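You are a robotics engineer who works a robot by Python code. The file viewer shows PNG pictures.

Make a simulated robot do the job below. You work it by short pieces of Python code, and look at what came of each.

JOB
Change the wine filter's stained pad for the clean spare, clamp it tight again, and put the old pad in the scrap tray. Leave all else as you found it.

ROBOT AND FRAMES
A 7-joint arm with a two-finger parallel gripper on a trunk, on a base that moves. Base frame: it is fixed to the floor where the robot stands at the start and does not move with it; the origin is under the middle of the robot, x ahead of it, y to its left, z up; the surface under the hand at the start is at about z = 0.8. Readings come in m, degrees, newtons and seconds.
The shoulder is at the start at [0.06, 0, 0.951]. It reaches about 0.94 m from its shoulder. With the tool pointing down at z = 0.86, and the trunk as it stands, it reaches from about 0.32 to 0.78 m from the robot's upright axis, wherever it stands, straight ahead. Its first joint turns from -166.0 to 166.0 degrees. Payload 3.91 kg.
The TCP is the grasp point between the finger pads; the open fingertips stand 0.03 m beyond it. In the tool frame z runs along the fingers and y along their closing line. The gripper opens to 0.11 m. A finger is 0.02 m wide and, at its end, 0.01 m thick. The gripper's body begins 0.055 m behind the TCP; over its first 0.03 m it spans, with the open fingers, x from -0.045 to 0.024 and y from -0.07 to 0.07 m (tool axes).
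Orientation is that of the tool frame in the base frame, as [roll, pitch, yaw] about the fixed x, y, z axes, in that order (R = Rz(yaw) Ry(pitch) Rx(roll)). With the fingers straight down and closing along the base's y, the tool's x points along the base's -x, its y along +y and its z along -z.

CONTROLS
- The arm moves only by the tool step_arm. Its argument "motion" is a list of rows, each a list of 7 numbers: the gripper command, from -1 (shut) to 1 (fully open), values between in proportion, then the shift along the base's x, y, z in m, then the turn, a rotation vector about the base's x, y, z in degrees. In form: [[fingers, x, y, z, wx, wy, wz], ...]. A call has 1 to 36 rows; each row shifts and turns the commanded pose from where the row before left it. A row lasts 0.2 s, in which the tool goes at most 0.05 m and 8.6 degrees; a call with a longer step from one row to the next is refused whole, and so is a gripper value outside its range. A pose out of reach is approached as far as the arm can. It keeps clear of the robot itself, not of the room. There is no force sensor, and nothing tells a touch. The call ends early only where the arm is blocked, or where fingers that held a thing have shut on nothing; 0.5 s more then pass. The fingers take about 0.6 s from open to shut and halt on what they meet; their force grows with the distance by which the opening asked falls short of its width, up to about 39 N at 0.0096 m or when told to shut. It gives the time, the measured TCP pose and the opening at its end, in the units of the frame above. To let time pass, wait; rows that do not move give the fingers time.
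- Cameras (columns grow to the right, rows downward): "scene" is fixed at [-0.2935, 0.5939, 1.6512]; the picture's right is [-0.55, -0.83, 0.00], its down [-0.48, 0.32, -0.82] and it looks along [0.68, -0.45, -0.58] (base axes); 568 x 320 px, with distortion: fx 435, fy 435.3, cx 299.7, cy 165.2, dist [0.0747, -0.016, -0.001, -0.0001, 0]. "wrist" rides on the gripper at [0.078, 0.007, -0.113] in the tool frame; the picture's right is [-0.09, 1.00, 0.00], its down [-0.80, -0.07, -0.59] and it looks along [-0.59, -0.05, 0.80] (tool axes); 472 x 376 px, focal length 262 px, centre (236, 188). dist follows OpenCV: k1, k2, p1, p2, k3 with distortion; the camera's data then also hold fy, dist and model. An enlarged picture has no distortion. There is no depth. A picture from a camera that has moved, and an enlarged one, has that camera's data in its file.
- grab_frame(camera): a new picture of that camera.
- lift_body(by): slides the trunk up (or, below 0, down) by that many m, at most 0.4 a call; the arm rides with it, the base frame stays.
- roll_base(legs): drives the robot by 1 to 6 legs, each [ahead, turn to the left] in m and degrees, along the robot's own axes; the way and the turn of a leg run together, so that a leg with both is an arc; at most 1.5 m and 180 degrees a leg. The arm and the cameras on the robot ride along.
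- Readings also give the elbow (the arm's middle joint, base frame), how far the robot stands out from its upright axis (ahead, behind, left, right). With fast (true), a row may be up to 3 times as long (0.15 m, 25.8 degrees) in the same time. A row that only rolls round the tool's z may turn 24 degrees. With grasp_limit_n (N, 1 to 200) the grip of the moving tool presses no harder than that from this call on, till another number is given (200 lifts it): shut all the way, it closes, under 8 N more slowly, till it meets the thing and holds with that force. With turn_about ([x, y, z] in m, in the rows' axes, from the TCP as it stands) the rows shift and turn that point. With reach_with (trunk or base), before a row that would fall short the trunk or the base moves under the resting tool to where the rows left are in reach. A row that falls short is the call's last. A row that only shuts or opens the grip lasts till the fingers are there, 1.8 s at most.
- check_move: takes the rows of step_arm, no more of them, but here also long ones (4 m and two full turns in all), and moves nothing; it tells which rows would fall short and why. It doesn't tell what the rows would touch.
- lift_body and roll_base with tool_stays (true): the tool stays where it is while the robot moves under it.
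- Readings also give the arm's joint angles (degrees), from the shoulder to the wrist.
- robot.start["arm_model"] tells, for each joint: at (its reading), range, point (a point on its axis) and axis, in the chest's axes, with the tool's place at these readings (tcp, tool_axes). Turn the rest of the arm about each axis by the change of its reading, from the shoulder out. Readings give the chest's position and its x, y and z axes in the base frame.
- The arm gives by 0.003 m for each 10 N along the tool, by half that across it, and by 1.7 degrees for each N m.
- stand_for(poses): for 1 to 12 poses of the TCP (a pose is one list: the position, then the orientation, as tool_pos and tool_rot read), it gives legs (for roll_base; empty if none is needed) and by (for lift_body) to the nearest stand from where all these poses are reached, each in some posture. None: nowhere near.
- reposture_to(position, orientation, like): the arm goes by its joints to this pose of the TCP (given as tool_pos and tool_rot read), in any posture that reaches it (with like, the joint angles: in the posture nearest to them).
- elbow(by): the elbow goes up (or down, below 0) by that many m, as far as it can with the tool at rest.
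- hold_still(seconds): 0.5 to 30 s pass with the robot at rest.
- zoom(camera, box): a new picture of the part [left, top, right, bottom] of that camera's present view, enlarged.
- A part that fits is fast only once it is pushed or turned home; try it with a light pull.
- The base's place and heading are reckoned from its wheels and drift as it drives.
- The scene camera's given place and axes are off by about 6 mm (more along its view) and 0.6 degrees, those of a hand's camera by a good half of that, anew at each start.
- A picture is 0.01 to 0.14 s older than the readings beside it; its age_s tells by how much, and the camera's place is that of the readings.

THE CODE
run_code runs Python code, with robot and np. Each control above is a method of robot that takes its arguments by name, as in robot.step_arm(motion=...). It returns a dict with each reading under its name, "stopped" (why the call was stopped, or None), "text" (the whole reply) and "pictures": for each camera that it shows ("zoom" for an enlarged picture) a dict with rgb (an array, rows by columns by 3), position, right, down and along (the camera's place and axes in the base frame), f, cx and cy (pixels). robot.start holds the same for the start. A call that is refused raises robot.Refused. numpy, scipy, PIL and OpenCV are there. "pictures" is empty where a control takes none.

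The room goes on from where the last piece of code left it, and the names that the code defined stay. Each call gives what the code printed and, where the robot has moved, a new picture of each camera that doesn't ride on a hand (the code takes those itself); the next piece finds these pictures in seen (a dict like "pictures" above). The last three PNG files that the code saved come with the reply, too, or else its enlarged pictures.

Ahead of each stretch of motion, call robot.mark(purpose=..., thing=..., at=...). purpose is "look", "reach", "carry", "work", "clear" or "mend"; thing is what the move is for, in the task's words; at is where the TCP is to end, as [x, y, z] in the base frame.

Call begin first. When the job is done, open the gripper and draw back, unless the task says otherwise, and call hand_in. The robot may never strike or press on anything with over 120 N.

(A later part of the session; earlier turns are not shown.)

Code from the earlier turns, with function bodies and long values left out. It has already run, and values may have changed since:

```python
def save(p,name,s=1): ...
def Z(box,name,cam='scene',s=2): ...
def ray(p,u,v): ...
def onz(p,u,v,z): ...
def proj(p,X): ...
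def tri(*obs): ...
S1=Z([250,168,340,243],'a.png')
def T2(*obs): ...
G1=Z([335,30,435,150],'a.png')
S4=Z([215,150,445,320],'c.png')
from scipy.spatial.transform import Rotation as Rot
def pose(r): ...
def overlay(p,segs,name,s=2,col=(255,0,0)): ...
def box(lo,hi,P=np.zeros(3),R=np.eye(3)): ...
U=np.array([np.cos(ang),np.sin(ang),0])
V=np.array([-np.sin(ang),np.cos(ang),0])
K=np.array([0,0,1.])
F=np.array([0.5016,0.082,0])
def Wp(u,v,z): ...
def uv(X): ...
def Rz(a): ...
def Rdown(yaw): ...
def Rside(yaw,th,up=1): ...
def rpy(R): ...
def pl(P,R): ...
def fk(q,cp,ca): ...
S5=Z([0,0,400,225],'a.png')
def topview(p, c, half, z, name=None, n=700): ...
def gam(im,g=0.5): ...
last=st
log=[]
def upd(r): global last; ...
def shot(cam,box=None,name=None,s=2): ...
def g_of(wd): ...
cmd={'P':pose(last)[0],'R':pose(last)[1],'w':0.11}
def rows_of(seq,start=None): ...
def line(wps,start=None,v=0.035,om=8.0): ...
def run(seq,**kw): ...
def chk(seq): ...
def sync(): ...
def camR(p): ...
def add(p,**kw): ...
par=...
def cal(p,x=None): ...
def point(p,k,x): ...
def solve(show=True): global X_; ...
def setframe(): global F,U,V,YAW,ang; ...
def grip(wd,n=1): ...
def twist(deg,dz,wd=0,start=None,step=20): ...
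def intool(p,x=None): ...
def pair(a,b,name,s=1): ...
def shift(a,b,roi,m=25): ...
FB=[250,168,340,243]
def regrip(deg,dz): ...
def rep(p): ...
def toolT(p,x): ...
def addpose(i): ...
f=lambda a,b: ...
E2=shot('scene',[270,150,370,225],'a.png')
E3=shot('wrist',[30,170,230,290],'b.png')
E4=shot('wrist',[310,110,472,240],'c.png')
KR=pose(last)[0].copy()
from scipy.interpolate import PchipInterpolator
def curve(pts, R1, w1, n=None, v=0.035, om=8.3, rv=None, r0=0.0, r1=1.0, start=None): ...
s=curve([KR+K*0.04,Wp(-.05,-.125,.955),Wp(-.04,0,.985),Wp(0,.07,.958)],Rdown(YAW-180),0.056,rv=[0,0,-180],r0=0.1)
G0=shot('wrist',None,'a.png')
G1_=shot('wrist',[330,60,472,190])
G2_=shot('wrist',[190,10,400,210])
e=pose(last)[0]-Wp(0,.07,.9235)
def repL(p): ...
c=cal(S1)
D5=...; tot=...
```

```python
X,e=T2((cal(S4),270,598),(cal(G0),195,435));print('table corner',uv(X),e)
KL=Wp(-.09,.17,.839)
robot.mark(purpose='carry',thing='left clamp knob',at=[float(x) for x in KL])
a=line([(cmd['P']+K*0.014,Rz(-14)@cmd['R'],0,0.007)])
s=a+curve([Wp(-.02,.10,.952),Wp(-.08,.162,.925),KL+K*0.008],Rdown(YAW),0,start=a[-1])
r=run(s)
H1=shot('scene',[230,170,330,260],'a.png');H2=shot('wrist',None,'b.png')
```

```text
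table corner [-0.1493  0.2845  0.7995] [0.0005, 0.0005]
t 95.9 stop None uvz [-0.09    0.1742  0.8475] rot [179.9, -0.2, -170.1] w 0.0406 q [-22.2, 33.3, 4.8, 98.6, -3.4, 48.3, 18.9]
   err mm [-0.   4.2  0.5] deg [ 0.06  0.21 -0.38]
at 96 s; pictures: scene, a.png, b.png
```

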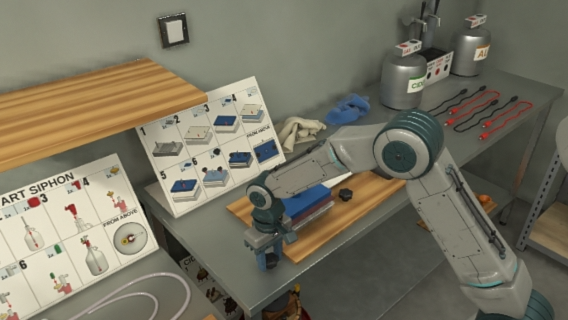

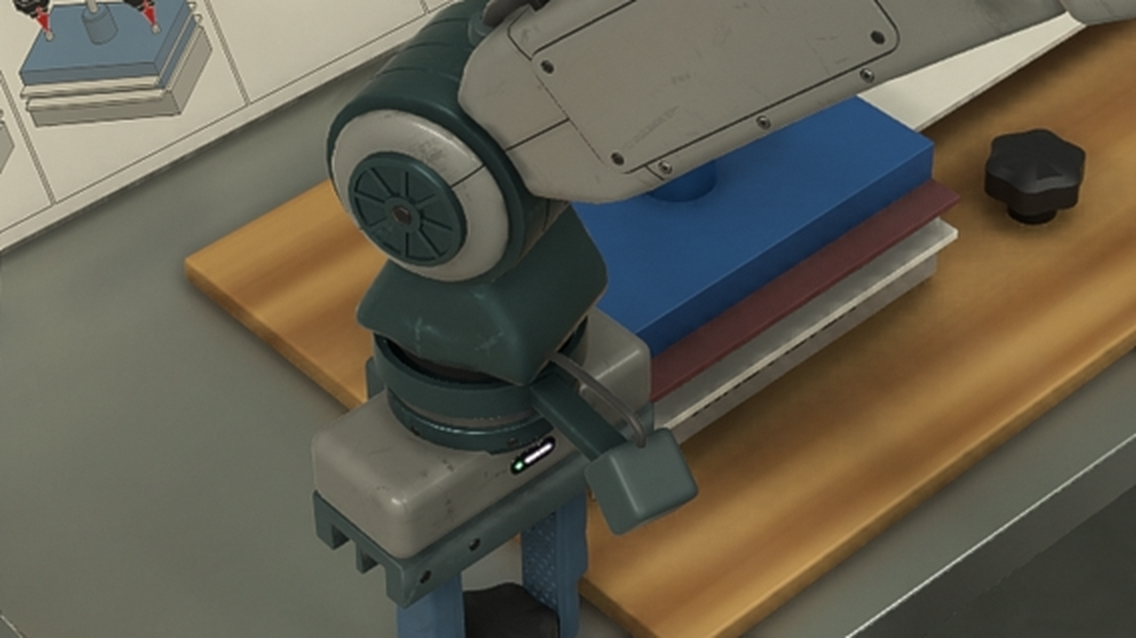

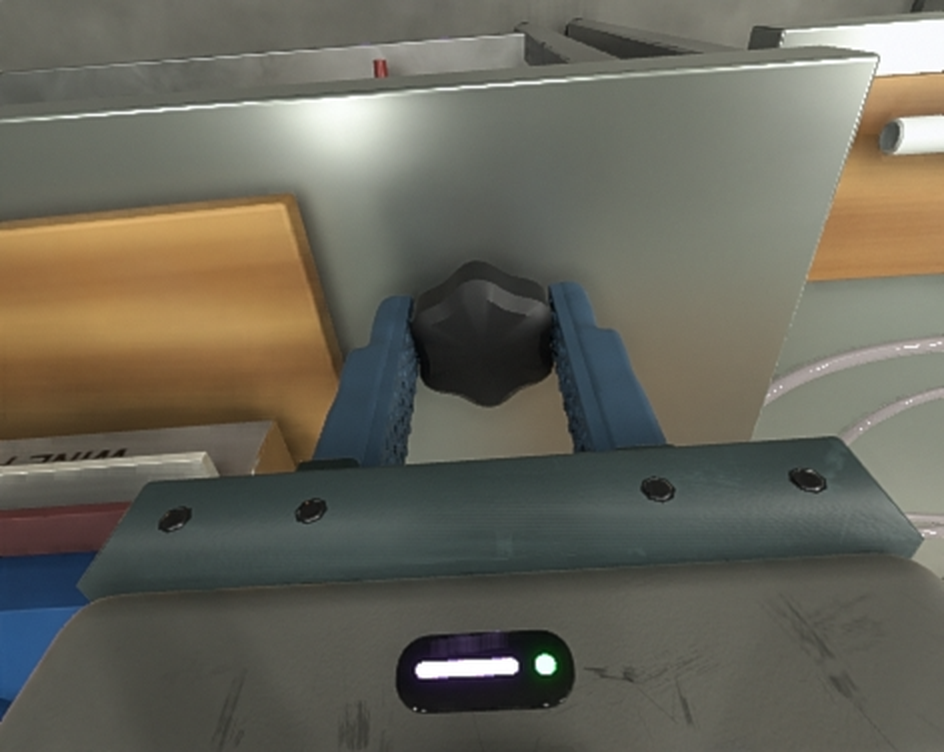

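```python
for l in log[-14:]: print(l['robot x, y, heading'],l['chest position'],l['chest axes'][0],l['trunk travel left (down, up)'])
H3=shot('scene',[235,230,315,290])
r=run(line([(cmd['P']-K*0.0105,cmd['R'],0,0.004)]))
H4=shot('scene',[235,230,315,290]);pair(H3,H4,'a.png',1.5)
```

```text
[-0.1581, -0.0034, 0.2] [-0.1585, 0.0005, 0.9595] [1.0, 0.0057, -0.0003] [-0.396, 0.214]
[-0.1581, -0.0034, 0.2] [-0.1587, 0.0004, 0.9595] [1.0, 0.0056, -0.0001] [-0.396, 0.214]
[-0.158, -0.0034, 0.2] [-0.1588, 0.0001, 0.9595] [1.0, 0.0054, 0.0001] [-0.396, 0.214]
[-0.158, -0.0034, 0.2] [-0.1586, 0.0002, 0.9595] [1.0, 0.0054, -0.0001] [-0.396, 0.214]
[-0.158, -0.0034, 0.2] [-0.1586, 0.0002, 0.9595] [1.0, 0.0054, -0.0001] [-0.396, 0.214]
[-0.158, -0.0034, 0.2] [-0.1585, 0.0004, 0.9595] [1.0, 0.0054, -0.0002] [-0.396, 0.214]
[-0.158, -0.0034, 0.2] [-0.1585, 0.0003, 0.9595] [1.0, 0.0054, -0.0002] [-0.396, 0.214]
[-0.158, -0.0034, 0.2] [-0.1587, 0.0003, 0.9595] [1.0, 0.0053, 0.0] [-0.396, 0.214]
[-0.158, -0.0034, 0.2] [-0.1587, 0.0002, 0.9595] [1.0, 0.0054, 0.0] [-0.396, 0.214]
[-0.1581, -0.0034, 0.2] [-0.1587, 0.0002, 0.9595] [1.0, 0.0056, -0.0001] [-0.396, 0.214]
[-0.158, -0.0034, 0.2] [-0.1586, 0.0003, 0.9595] [1.0, 0.0056, -0.0001] [-0.396, 0.214]
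[-0.158, -0.0034, 0.2] [-0.1573, 0.0003, 0.9592] [1.0, 0.0055, -0.0007] [-0.396, 0.214]
[-0.158, -0.0034, 0.2] [-0.1578, 0.0003, 0.9592] [1.0, 0.0056, -0.0002] [-0.396, 0.214]
[-0.158, -0.0034, 0.2] [-0.1577, 0.0004, 0.9592] [1.0, 0.0054, -0.0002] [-0.396, 0.214]
t 96.9 stop None uvz [-0.0909  0.1708  0.8364] rot [-180.0, -0.2, -170.0] w 0.0406 q [-22.0, 34.1, 4.7, 99.2, -3.5, 46.9, 18.6]
   err mm [-0.9  0.8 -0.1] deg [-0.04  0.2  -0.28]
at 97 s; pictures: scene, a.png
```

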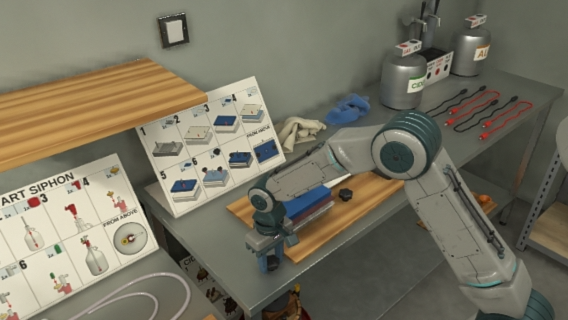

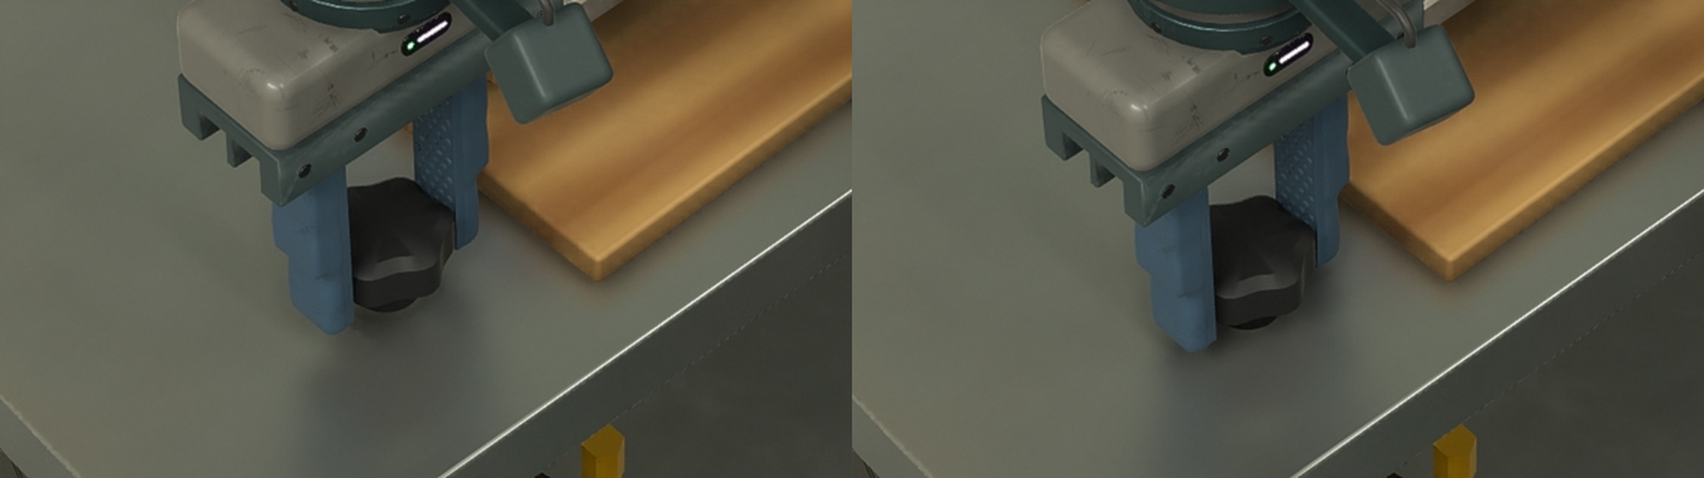

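```python
KL=pose(last)[0].copy()
robot.mark(purpose='clear',thing='left clamp knob',at=[float(x) for x in KL+K*0.03])
r=run(grip(0.056))
robot.mark(purpose='reach',thing="filter's cover plate",at=[float(x) for x in Wp(0,0,.922)])
s=curve([cmd['P']+K*0.04,Wp(-.085,.135,.95),Wp(-.035,.015,.988),Wp(0,0,.965)],Rdown(YAW),0.052,v=0.035)
s+=line([(Wp(0,0,.922),Rdown(YAW),0.05,0.015)],start=s[-1])
r=run(s)
I0=shot('wrist',None,'a.png');I1=shot('scene',[235,160,355,280],'b.png')
```

```text
t 97.4 stop None uvz [-0.0916  0.1691  0.8367] rot [-180.0, -0.2, -170.0] w 0.0562 q [-21.9, 34.0, 4.7, 99.4, -3.5, 46.9, 18.6]
   err mm [-1.6 -0.9  0.2] deg [-0.04  0.2  -0.28]
t 100.9 stop None uvz [-0.0004  0.0009  0.9232] rot [179.8, -0.2, -169.8] w 0.0504 q [-5.9, 37.7, 2.0, 76.6, -1.2, 65.9, -1.8]
   err mm [-0.4  0.9  1.2] deg [ 0.16  0.23 -0.08]
at 101 s; pictures: scene, a.png, b.png
```

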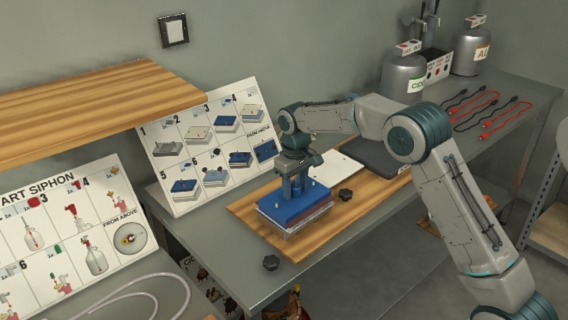

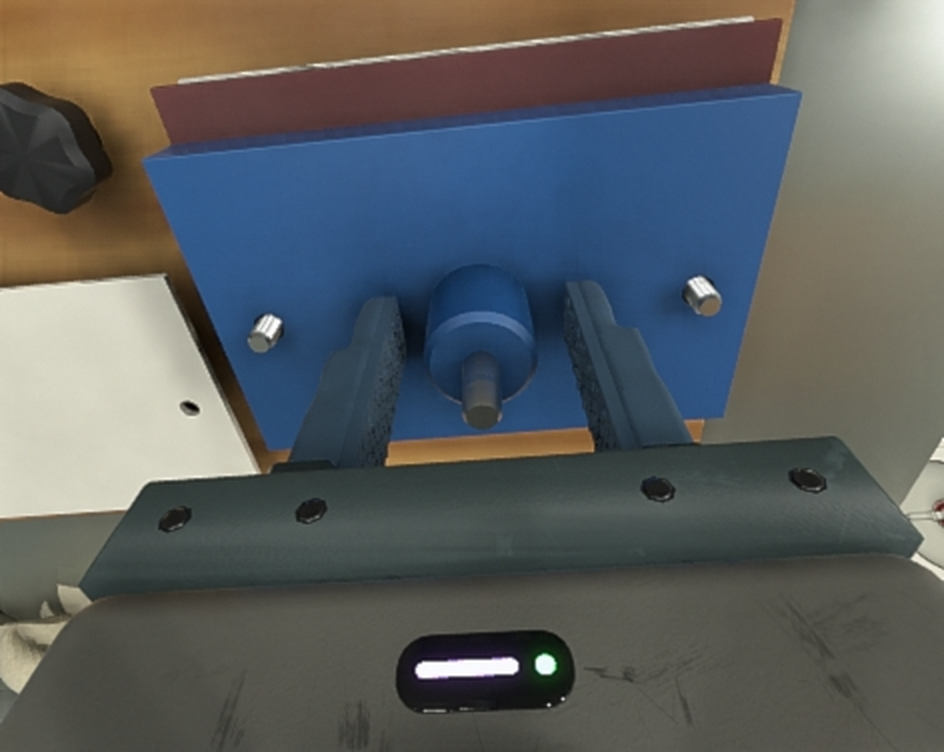

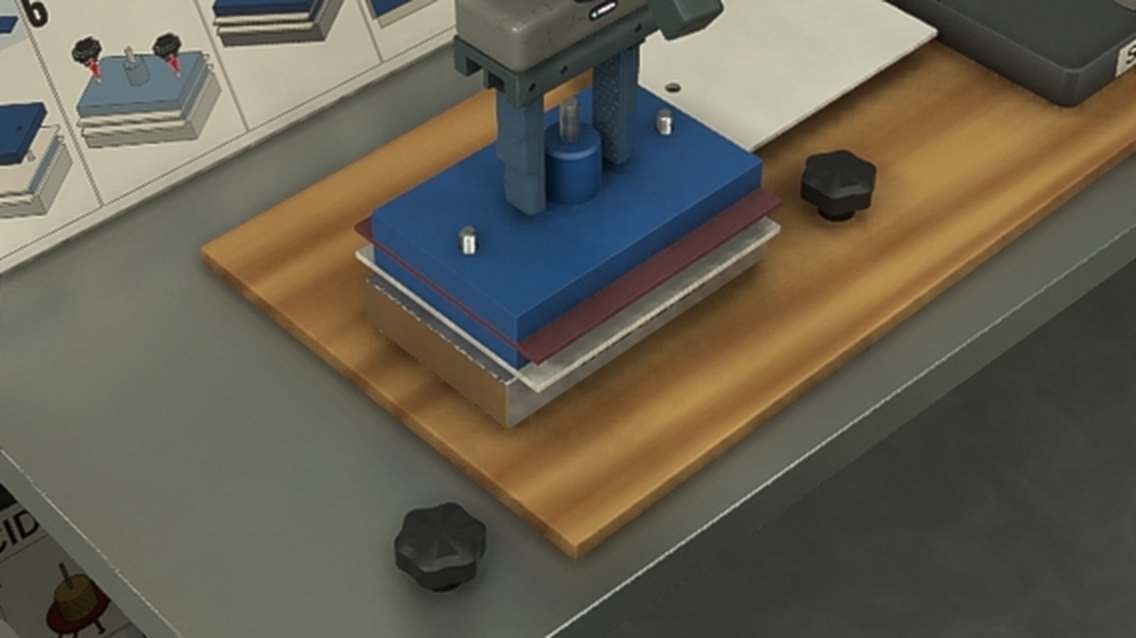

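```python
r=run(grip(0))
BR=[95,135,175,199];BL=[310,115,390,179]
J0=shot('wrist',None);JR=shot('wrist',BR);JL=shot('wrist',BL);pair(JR,JL,'a.png',2)
def sbox(X,hw=47,hh=26):
    q=proj(cal(SC),X);return [q[0]-hw,q[1]-hh,q[0]+hw,q[1]+hh]
SC=shot('scene')
SB=[int(round(x)) for x in sbox(Wp(0,0,.895))];print(SB)
JS=shot('scene',SB,'b.png');print(JS['f']);save(G1_,'c.png',2)
```

```text
t 101.5 stop None uvz [-0.0003  0.0005  0.9234] rot [179.8, -0.2, -169.9] w 0.0312 q [-5.9, 37.7, 1.9, 76.6, -1.2, 65.9, -1.8]
   err mm [-0.3  0.5  1.4] deg [ 0.16  0.23 -0.18]
[248, 167, 342, 219]
2632.5
at 102 s; pictures: scene, a.png, b.png, c.png
```

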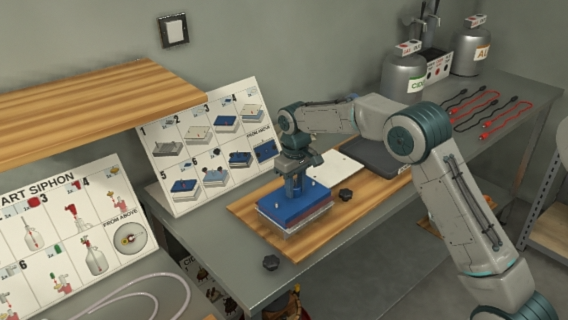

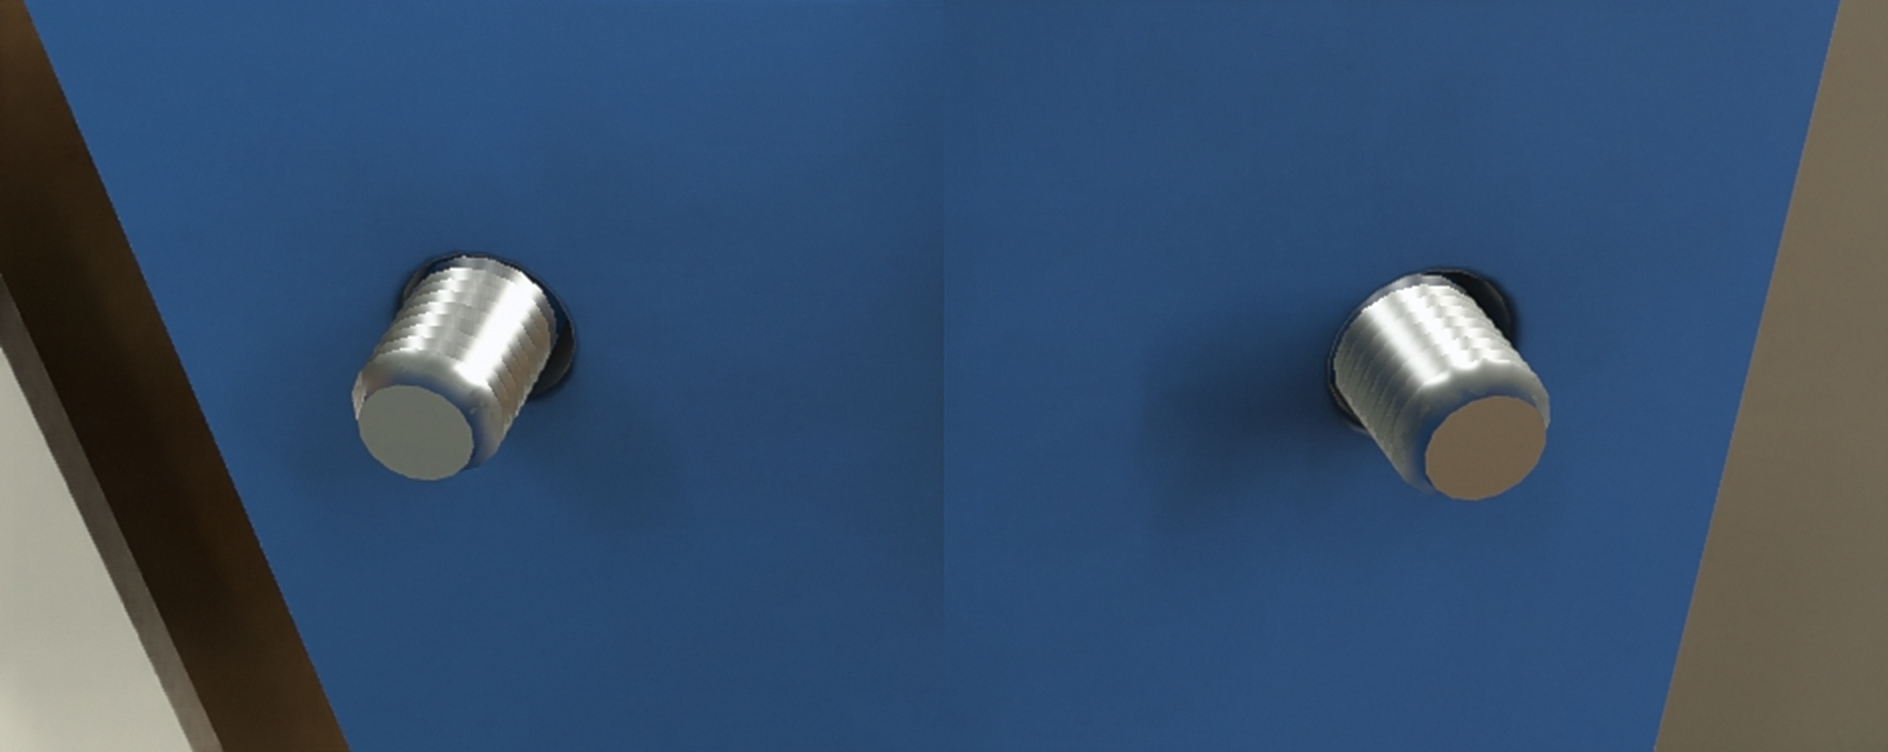

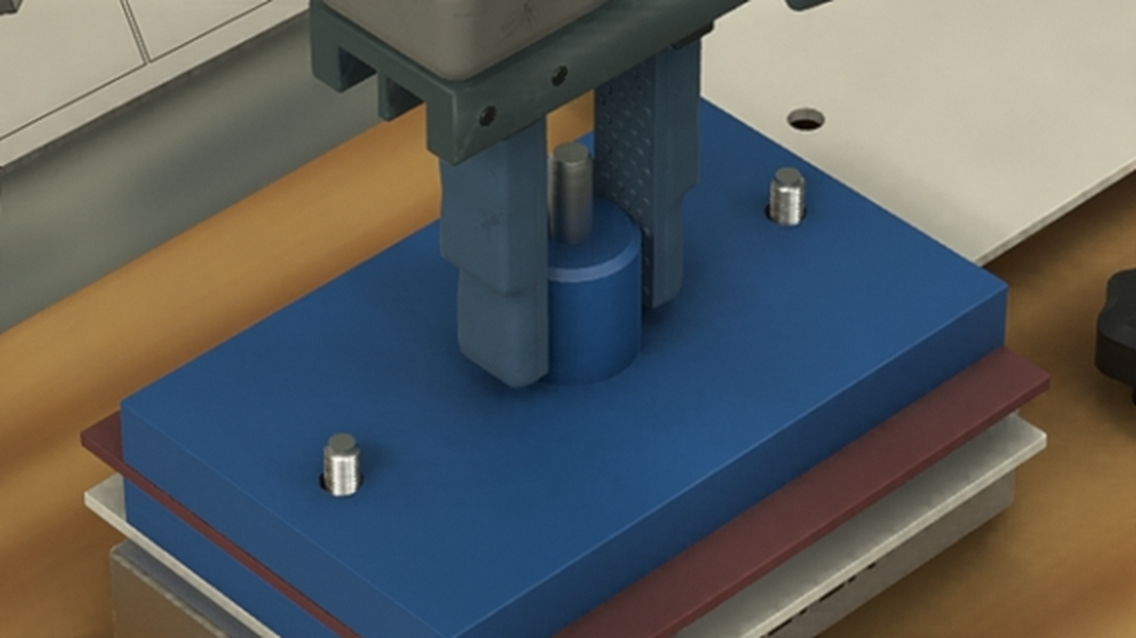

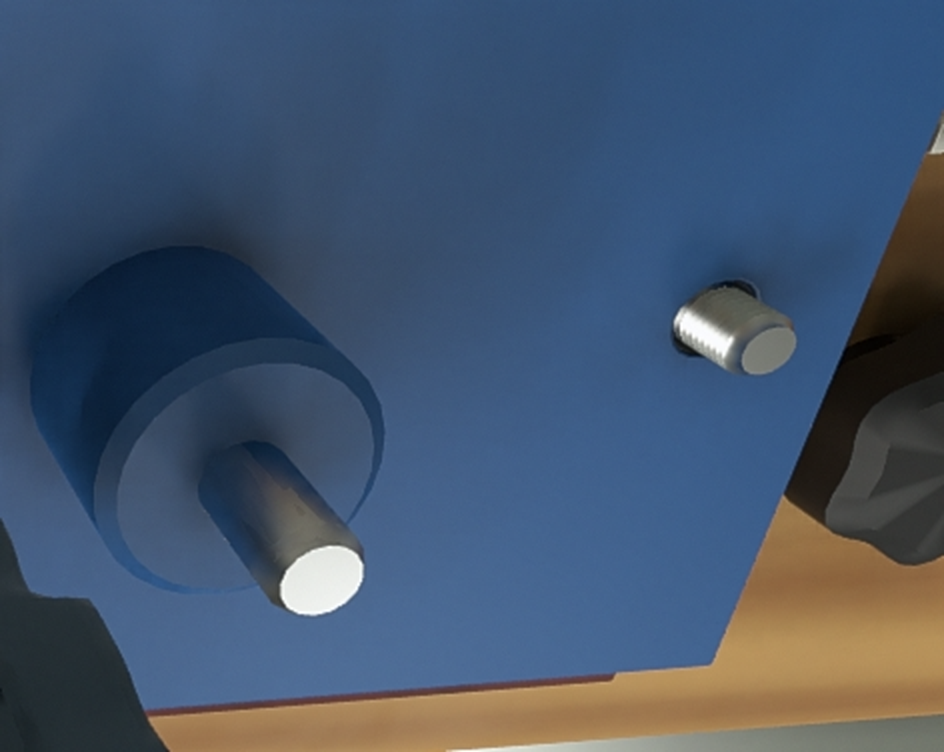

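```python
for p in (J0,JR,JL,JS): p['pid']=8
for p in (G0,G1_,G2_): p['pid']=9
for p in (E2,E3,E4): p['pid']=10
for i in (8,9,10): addpose(i)
par['zt']=([.899],1)
add(JR,tR=(415,433));add(JL,tL=(541,447));add(JS,tR=(789,175),tL=(342,441),r_nr=(1050,377),r_fl=(81,432),w_nr=(1047,434),w_fl=(85,493),g_p3=(487,115),g_p2=(559,75))
add(J0,r_nr=(151,88),r_nl=(782,19),s_nl=(164,278),s_hl=(190,408))
add(G1_,tR=(768,350),spout=(321,580),c_nr=(712,664));add(G0,c_fl=(416,110),c_nl=(455,381),b_nl=(421,405))
add(E4,w_nr=(441,198),r_nr=(560,310));add(E3,s_nr=(48,462));add(E2,g_p3=(762,274),g_p2=(803,248),g_p1=(902,185),g_p0=(942,161),s_hl=(523,225))
solve()
CP=Wp(.015,.215,.854)
robot.mark(purpose='carry',thing="filter's cover plate",at=[float(x) for x in CP])
cov_cmd=(cmd['P'].copy(),cmd['R'].copy())
r=run(line([(cmd['P']+K*0.038,cmd['R'],0,0.0065)]))
K0=shot('wrist',None,'a.png');KS=shot('scene',FB,'b.png');KR_=shot('wrist',BR);KL_=shot('wrist',BL);pair(KR_,KL_,'c.png',2)
```

```text
wt [ 0.0039 -0.0025 -0.0024] +- [0.0003 0.0002 0.0006]
wr [-0.0018  0.0078 -0.0008] +- [0.0008 0.0012 0.0016]
st [ 0.0041 -0.0032 -0.0048] +- [0.0018 0.0019 0.0017]
sr [-0.0055  0.0023 -0.0044] +- [0.0008 0.001  0.0017]
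odo [ 0.0012 -0.0001  0.0006] +- [0.0007 0.0011 0.002 ]
F [0.4935 0.0771 0.1811] +- [0.0002 0.0002 0.0017]
S [ 0.602  -0.1269  0.1806  0.8353] +- [0.0004 0.0004 0.0019 0.0007]
dim [0.0878 0.0547 0.0697 0.0701] +- [0.0002 0.0001 0.0001 0.0002]
z [0.887  0.8687 0.8507 0.9412 0.9144] +- [0.0006 0.0006 0.0007 0.0007 0.0009]
g [ 0.0232  0.0252  0.046  -0.0639] +- [0.0002 0.0001 0.0002 0.0006]
f [0.0095 0.0008 0.03  ] +- [0.0002 0.0002 0.0005]
p0 [ 0.     -0.     -0.0009 -0.0009  0.0009  0.    ] +- [0.0005 0.0005 0.0004 0.001  0.0011 0.0017]
p1 [-0.0003 -0.0005  0.0002  0.0003 -0.      0.    ] +- [0.0004 0.0005 0.0004 0.0016 0.0016 0.0016]
p2 [-0.0005  0.0002 -0.0001 -0.0004  0.0003  0.0015] +- [0.0003 0.0003 0.0003 0.0012 0.0012 0.0011]
p3 [-0.0001  0.0012  0.0014  0.0002  0.0017 -0.0017] +- [0.0002 0.0002 0.0003 0.0012 0.0015 0.0012]
p4 [ 0.0003 -0.      0.0001 -0.0002 -0.0003  0.0003] +- [0.0003 0.0003 0.0004 0.0016 0.0017 0.0016]
p5 [ 0.     -0.0006  0.0006 -0.0006 -0.     -0.0001] +- [0.0003 0.0004 0.0005 0.0017 0.0016 0.0015]
p6 [-0.     -0.0007 -0.0009 -0.0006  0.0003  0.0016] +- [0.0002 0.0003 0.0003 0.0015 0.0015 0.0013]
p7 [ 0.0008  0.0002 -0.0002  0.0005 -0.0002 -0.0002] +- [0.0003 0.0003 0.0005 0.0016 0.0016 0.0016]
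b_fl [0.6375 0.2254 0.8108] +- [0.0008 0.0008 0.001 ]
b_nl [0.3455 0.172  0.8101] +- [0.0008 0.0006 0.001 ]
b_nr [ 0.455  -0.4354  0.8128] +- [0.0019 0.0026 0.0023]
p8 [ 0.0001 -0.0001 -0.0002  0.0001 -0.0002 -0.0007] +- [0.0003 0.0003 0.0003 0.0012 0.0014 0.001 ]
p9 [ 0.0004 -0.0001  0.0003  0.0004 -0.0001  0.0009] +- [0.0003 0.0003 0.0003 0.0013 0.0015 0.0013]
p10 [-0.0007  0.0008 -0.      0.0021  0.0009  0.    ] +- [0.0003 0.0003 0.0003 0.0015 0.0015 0.0012]
zt [0.8977] +- [0.0006]
rms 0.6792523622674127 [('s_fl', 0, 'scene', array([-0.6, -2.3])), ('r_nr', 8, 'scene', array([ 1.8, -2.2]))]
t 103.4 stop None uvz [-0.0003 -0.0005  0.9619] rot [179.8, -0.2, -169.8] w 0.0312 q [-5.8, 36.0, 2.0, 73.2, -1.1, 71.0, -1.9]
   err mm [-0.3 -0.5  1.9] deg [ 0.16  0.23 -0.08]
at 103 s; pictures: scene, a.png, b.png, c.png
```

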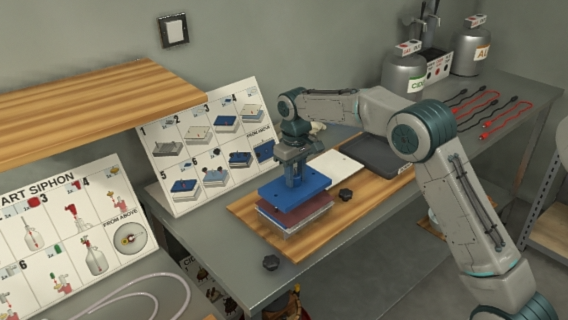

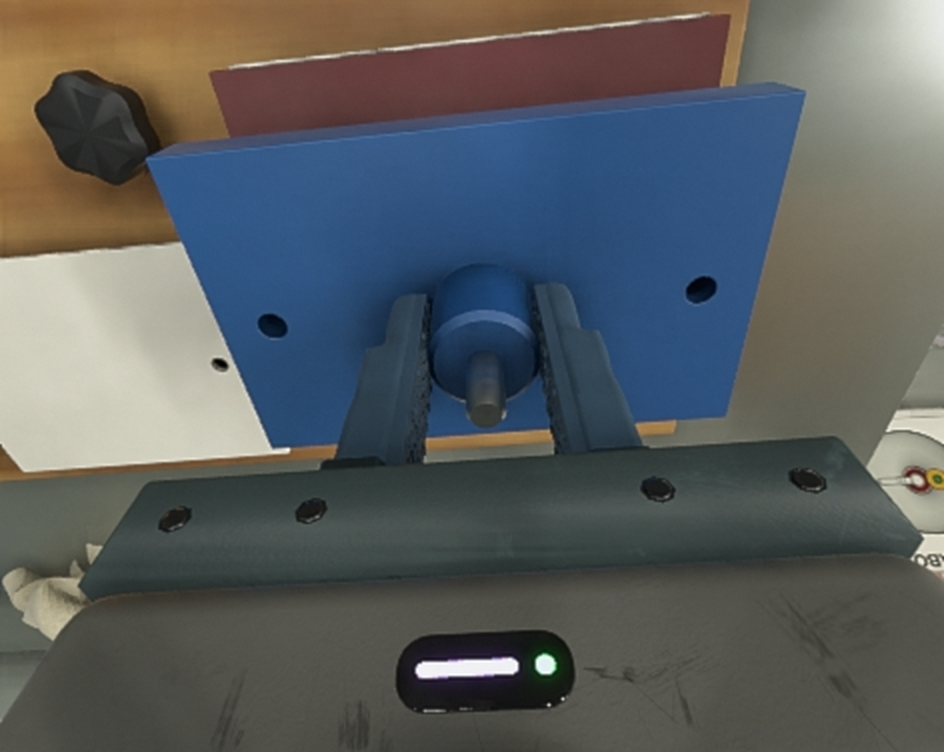

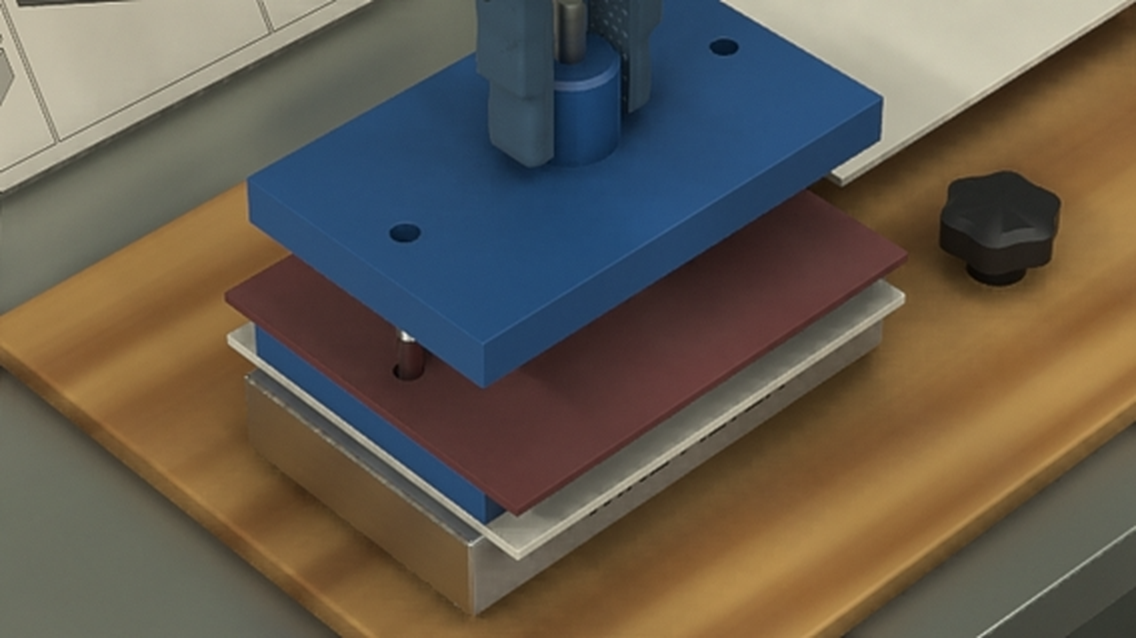

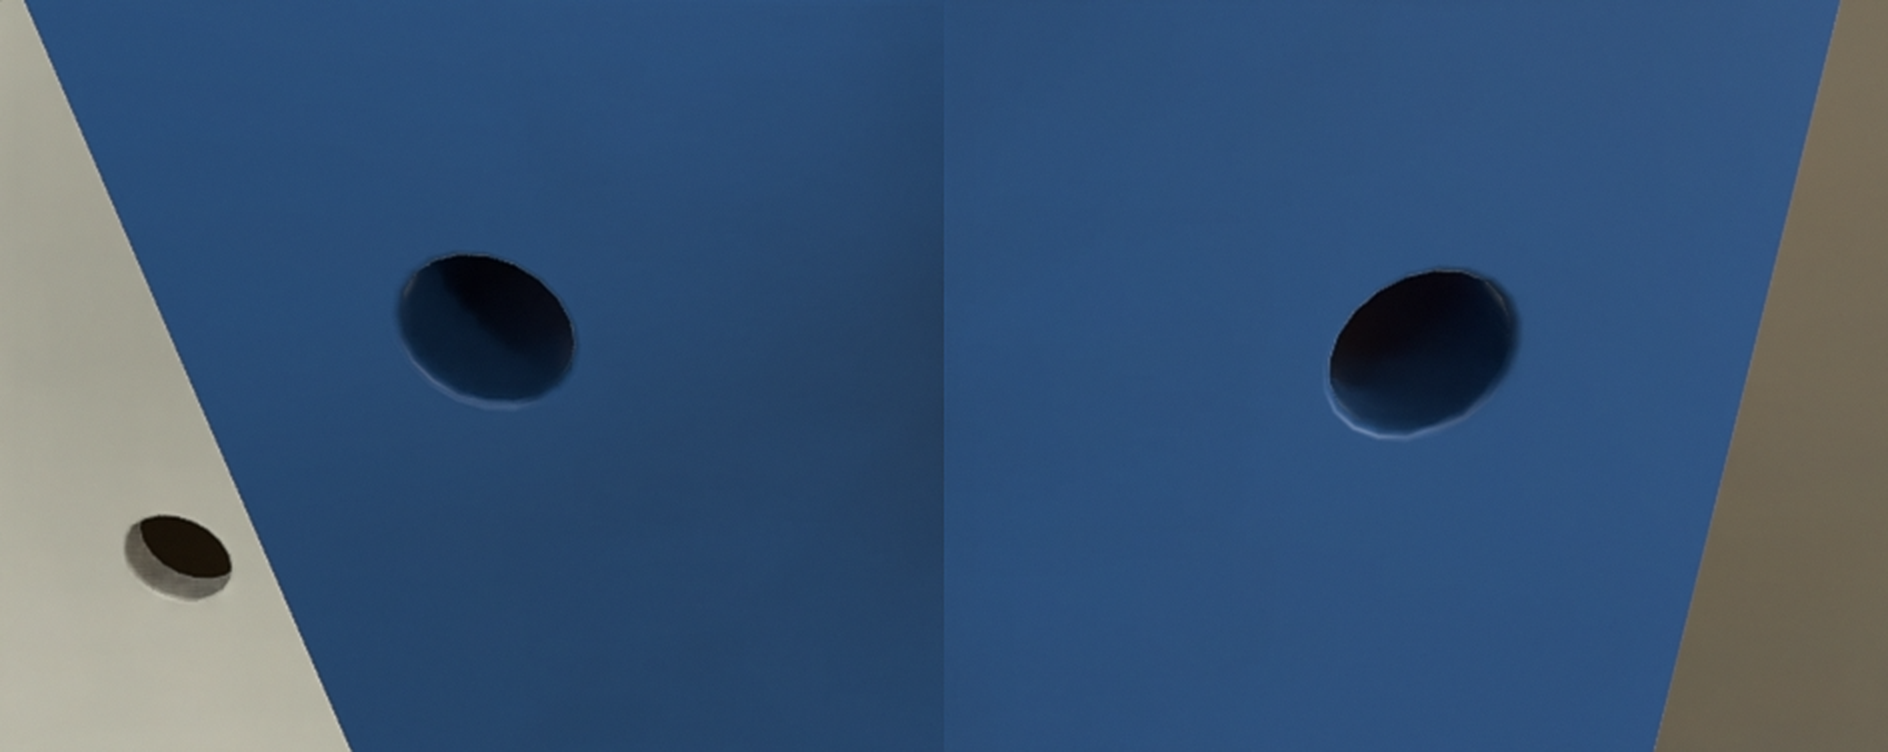

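```python
K1=shot('wrist',[90,0,390,100])
Rc=cmd['R']
s=curve([Wp(0.002,.03,.968),Wp(.012,.175,.955),Wp(.015,.213,.91),CP+K*0.012],Rc,0,v=0.032)
s+=line([(CP-K*0.0015,Rc,0,0.005)],start=s[-1])
r=run(s)
L0=shot('wrist',None,'a.png');L1=shot('scene',[195,190,315,290],'b.png')
```

```text
t 106.8 stop None uvz [0.0154 0.2147 0.8544] rot [179.8, -0.2, -169.9] w 0.0312 q [-24.9, 48.4, 3.5, 68.7, -2.8, 63.1, 18.7]
   err mm [ 0.4 -0.3  1.9] deg [ 0.16  0.23 -0.18]
at 107 s; pictures: scene, a.png, b.png
```

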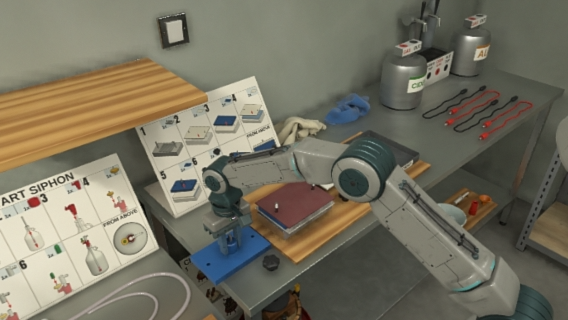

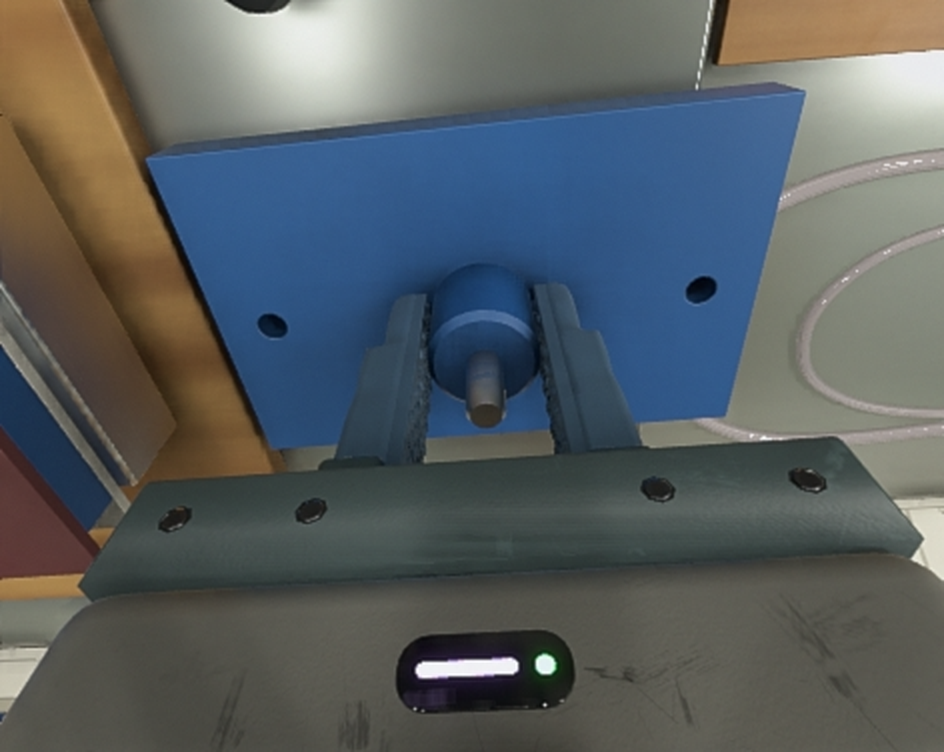

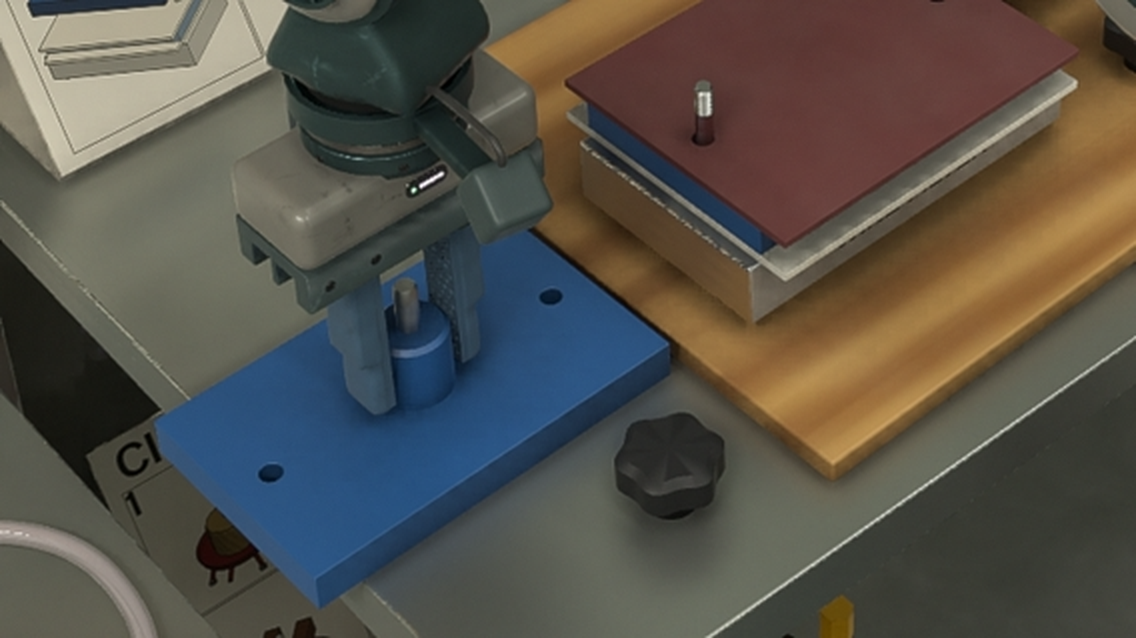

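```python
setframe()
def on_plane(p,u_,v_,n,c):
    o,d=ray(p,u_,v_);n=np.array(n,float);return o+d*(c-o@n)/(d@n)
for q in [(150,482),(836,437),(80,585),(924,540)]: print(on_plane(intool(L0),q[0]/2,q[1]/2,[1,0,0],0.0232))
def cloud(lo,hi,st_=0.006):
    g=[np.linspace(a,b,max(2,int((b-a)/st_)+1)) for a,b in zip(lo,hi)]
    return np.stack(np.meshgrid(*g,indexing='ij'),-1).reshape(-1,3)
BODY=np.vstack([cloud([-.024,-.056,-.102],[.024,.056,-.055]),cloud([-.046,-.018,-.105],[-.024,.018,-.06]),cloud([.065,-.016,-.155],[.115,.028,-.10]),cloud([-.05,-.05,-.25],[.05,.05,-.135],.02)])
def gcloud(wd):
    h=wd/2;o=[BODY]
    for s_ in (1,-1):
        for lo,hi in (([-.01,h,0],[.01,h+.0105,.03]),([-.012,h,-.055],[.012,h+.015,0])): o.append(cloud(lo,hi,0.004)*[1,s_,1])
    return np.vstack(o)
OB={'table':([-.165,-1,.75],[.4,.284,.80]),'board':([-.13,-.498,.8],[.169,.121,.812]),'filter':([-.055,-.094,.81],[.055,.094,.866]),'lowpad':([-.07,-.088,.8477],[.07,.088,.8507]),
'studL':([-.004,.066,.86],[.004,.074,.898]),'studR':([-.004,-.074,.86],[.004,-.066,.898]),'cover':([-.04,.127,.8],[.07,.303,.818]),'boss':([-.001,.199,.8],[.031,.231,.873]),
'kL':([-.114,.147,.8],[-.068,.193,.828]),'kR':([-.073,-.181,.81],[-.027,-.136,.84]),'shelf':([.10,.14,1.17],[.42,1,1.21])}
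def clear(seq,extra={},cl=None,skip=()):
    out={}
    for P,R,wd in seq:
        Q=uv((gcloud(wd) if cl is None else cl)@R.T+P)
        for k,(lo,hi) in {**OB,**extra}.items():
            if k in skip: continue
            d=np.maximum(np.array(lo)-Q,Q-np.array(hi));d=np.linalg.norm(np.maximum(d,0),axis=1)+np.minimum(d.max(1),0)
            out[k]=min(out.get(k,9),d.min())
    print({k:round(float(v)*1000,1) for k,v in out.items() if v<0.04})
st0=(cmd['P'],cmd['R'],0.05)
a=line([(cmd['P']+K*0.06,cmd['R'],0.05,0.025)],start=st0)
b=curve([Wp(-.04,.195,.95),Wp(-.125,.09,.93),Wp(-.122,0,.869)],Rside(YAW,0),0.013,start=a[-1])
clear(a+b);chk(a+b);print(len(a+b))
```

```text
[ 0.0232 -0.0539 -0.0561]
[ 0.0232  0.0543 -0.0558]
[ 0.0232 -0.0542 -0.0745]
[ 0.0232  0.0546 -0.0745]
{'table': 17.7, 'board': 35.5, 'filter': 37.0, 'lowpad': 22.0, 'cover': 24.5, 'boss': 9.0, 'shelf': 35.3}
would fall short: row 15, 16, 17, 18 (row 15: joint 4 at its end (1 is at the shoulder); short by 0.006 m and 2.0 degrees; another posture of the arm reaches the last pose; with reach_with the robot looks for a place from which the rows are in reach)
18
at 107 s; pictures: scene
```

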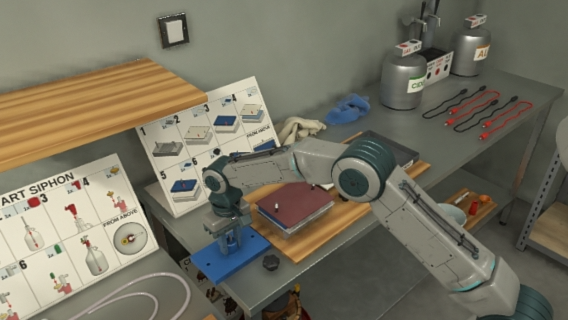

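```python
for h in (0.06,0.08,0.10,0.12,0.15):
    s0=(cmd['P'],cmd['R'],0.05)
    b=curve([Wp(-.04,.195,.95-h),Wp(-.118,.09,.925-h),Wp(-.118,0,.869-h)],Rside(YAW,0),0.013,start=s0)
    c=line([(Wp(-.088,0,.869-h),Rside(YAW,0),.013),(Wp(-.088,0,.915-h),Rside(YAW,0),.013,0.02)],start=b[-1])
    print(h,len(b),len(c),end=' ');chk(b+c)
```

```text
0.06 15 4 every row is in reach
0.08 15 4 every row is in reach
0.1 15 4 every row is in reach
0.12 15 4 every row is in reach
0.15 15 4 every row is in reach
at 107 s; pictures: scene
```

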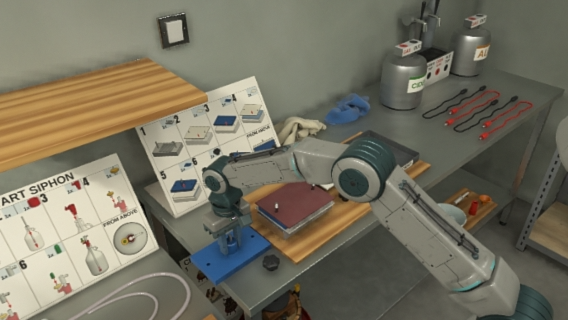

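```python
wu=uv(onz(cal(G1),200/2,422/2,0.80))[0];o,d=ray(cal(S5),410/2,163/2);t=(wu-(o-F)@U)/(d@U);X=o+d*t;print('shelf',uv(X),uv(onz(cal(S5),578/2,265/2,X[2])))
CPc=(cmd['P'].copy(),cmd['R'].copy());CPm=pose(last)
robot.mark(purpose='clear',thing="filter's cover plate",at=[float(x) for x in cmd['P']+K*0.09])
r=run(grip(0.056))
r=upd(robot.lift_body(by=0.09));print(r['text'])
print(uv(pose(r)[0])-uv(CPm[0]))
```

```text
shelf [0.421  0.148  1.1974] [0.1291 0.1572 1.1974]
t 107.4 stop None uvz [0.0162 0.215  0.8546] rot [179.8, -0.2, -169.8] w 0.0561 q [-24.9, 48.5, 3.5, 68.6, -2.8, 63.1, 18.7]
   err mm [ 0.7 -0.   2.1] deg [ 0.16  0.23 -0.08]
t 109.1 stop None uvz [0.0142 0.2146 0.943 ] rot [179.8, -0.2, -169.8] w 0.0561 q [-24.9, 48.3, 3.3, 68.9, -2.6, 63.0, 18.6]
clock: 109.1
tool_pos: [0.4688, 0.2908, 0.943]
tool_rot: [179.8, -0.2, -169.8]
gripper_width: 0.0561
joint angles: [-24.9, 48.3, 3.3, 68.9, -2.6, 63.0, 18.6]
elbow: [0.179, 0.1338, 1.2631]
trunk travel left (down, up): [-0.486, 0.124]
robot x, y, heading: [-0.158, -0.0034, 0.2]
stands out: [0.684, 0.25, 0.347, 0.258]
chest position: [-0.1576, -0.0009, 1.0502]
chest axes: [[1.0, 0.0054, 0.0], [-0.0054, 1.0, -0.0001], [0.0, 0.0001, 1.0]]
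[-0.0016 -0.0001  0.0886]
at 109 s; pictures: scene
```

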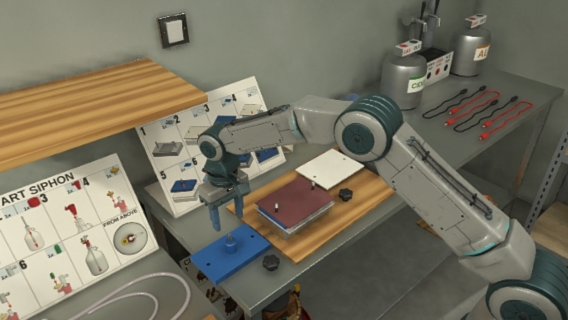

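```python
cmd['P']=cmd['P']+K*0.09
M0=shot('scene',FB);M1=shot('scene',SB,'c.png')
robot.mark(purpose='reach',thing='stained pad',at=[float(x) for x in Wp(-.088,0,.8695)])
b=curve([Wp(-.05,.185,.945),Wp(-.118,.09,.915),Wp(-.112,0,.869)],Rside(YAW,0),0.0125)
clear(b);chk(b)
r=run(b)
N0=shot('wrist',None,'a.png');N1=shot('scene',[260,170,400,280],'b.png')
```

```text
{'table': 13.2, 'board': 35.7, 'filter': 27.0, 'lowpad': 12.1, 'boss': 39.6}
every row is in reach
t 112.8 stop None uvz [-0.113   0.0012  0.8711] rot [90.2, -0.1, 100.3] w 0.0127 q [50.0, 83.7, 49.1, 138.3, -31.8, -84.9, 31.2]
   err mm [-1.   1.2  2.1] deg [ 0.06  0.21 -0.07]
at 113 s; pictures: scene, c.png, a.png, b.png
```

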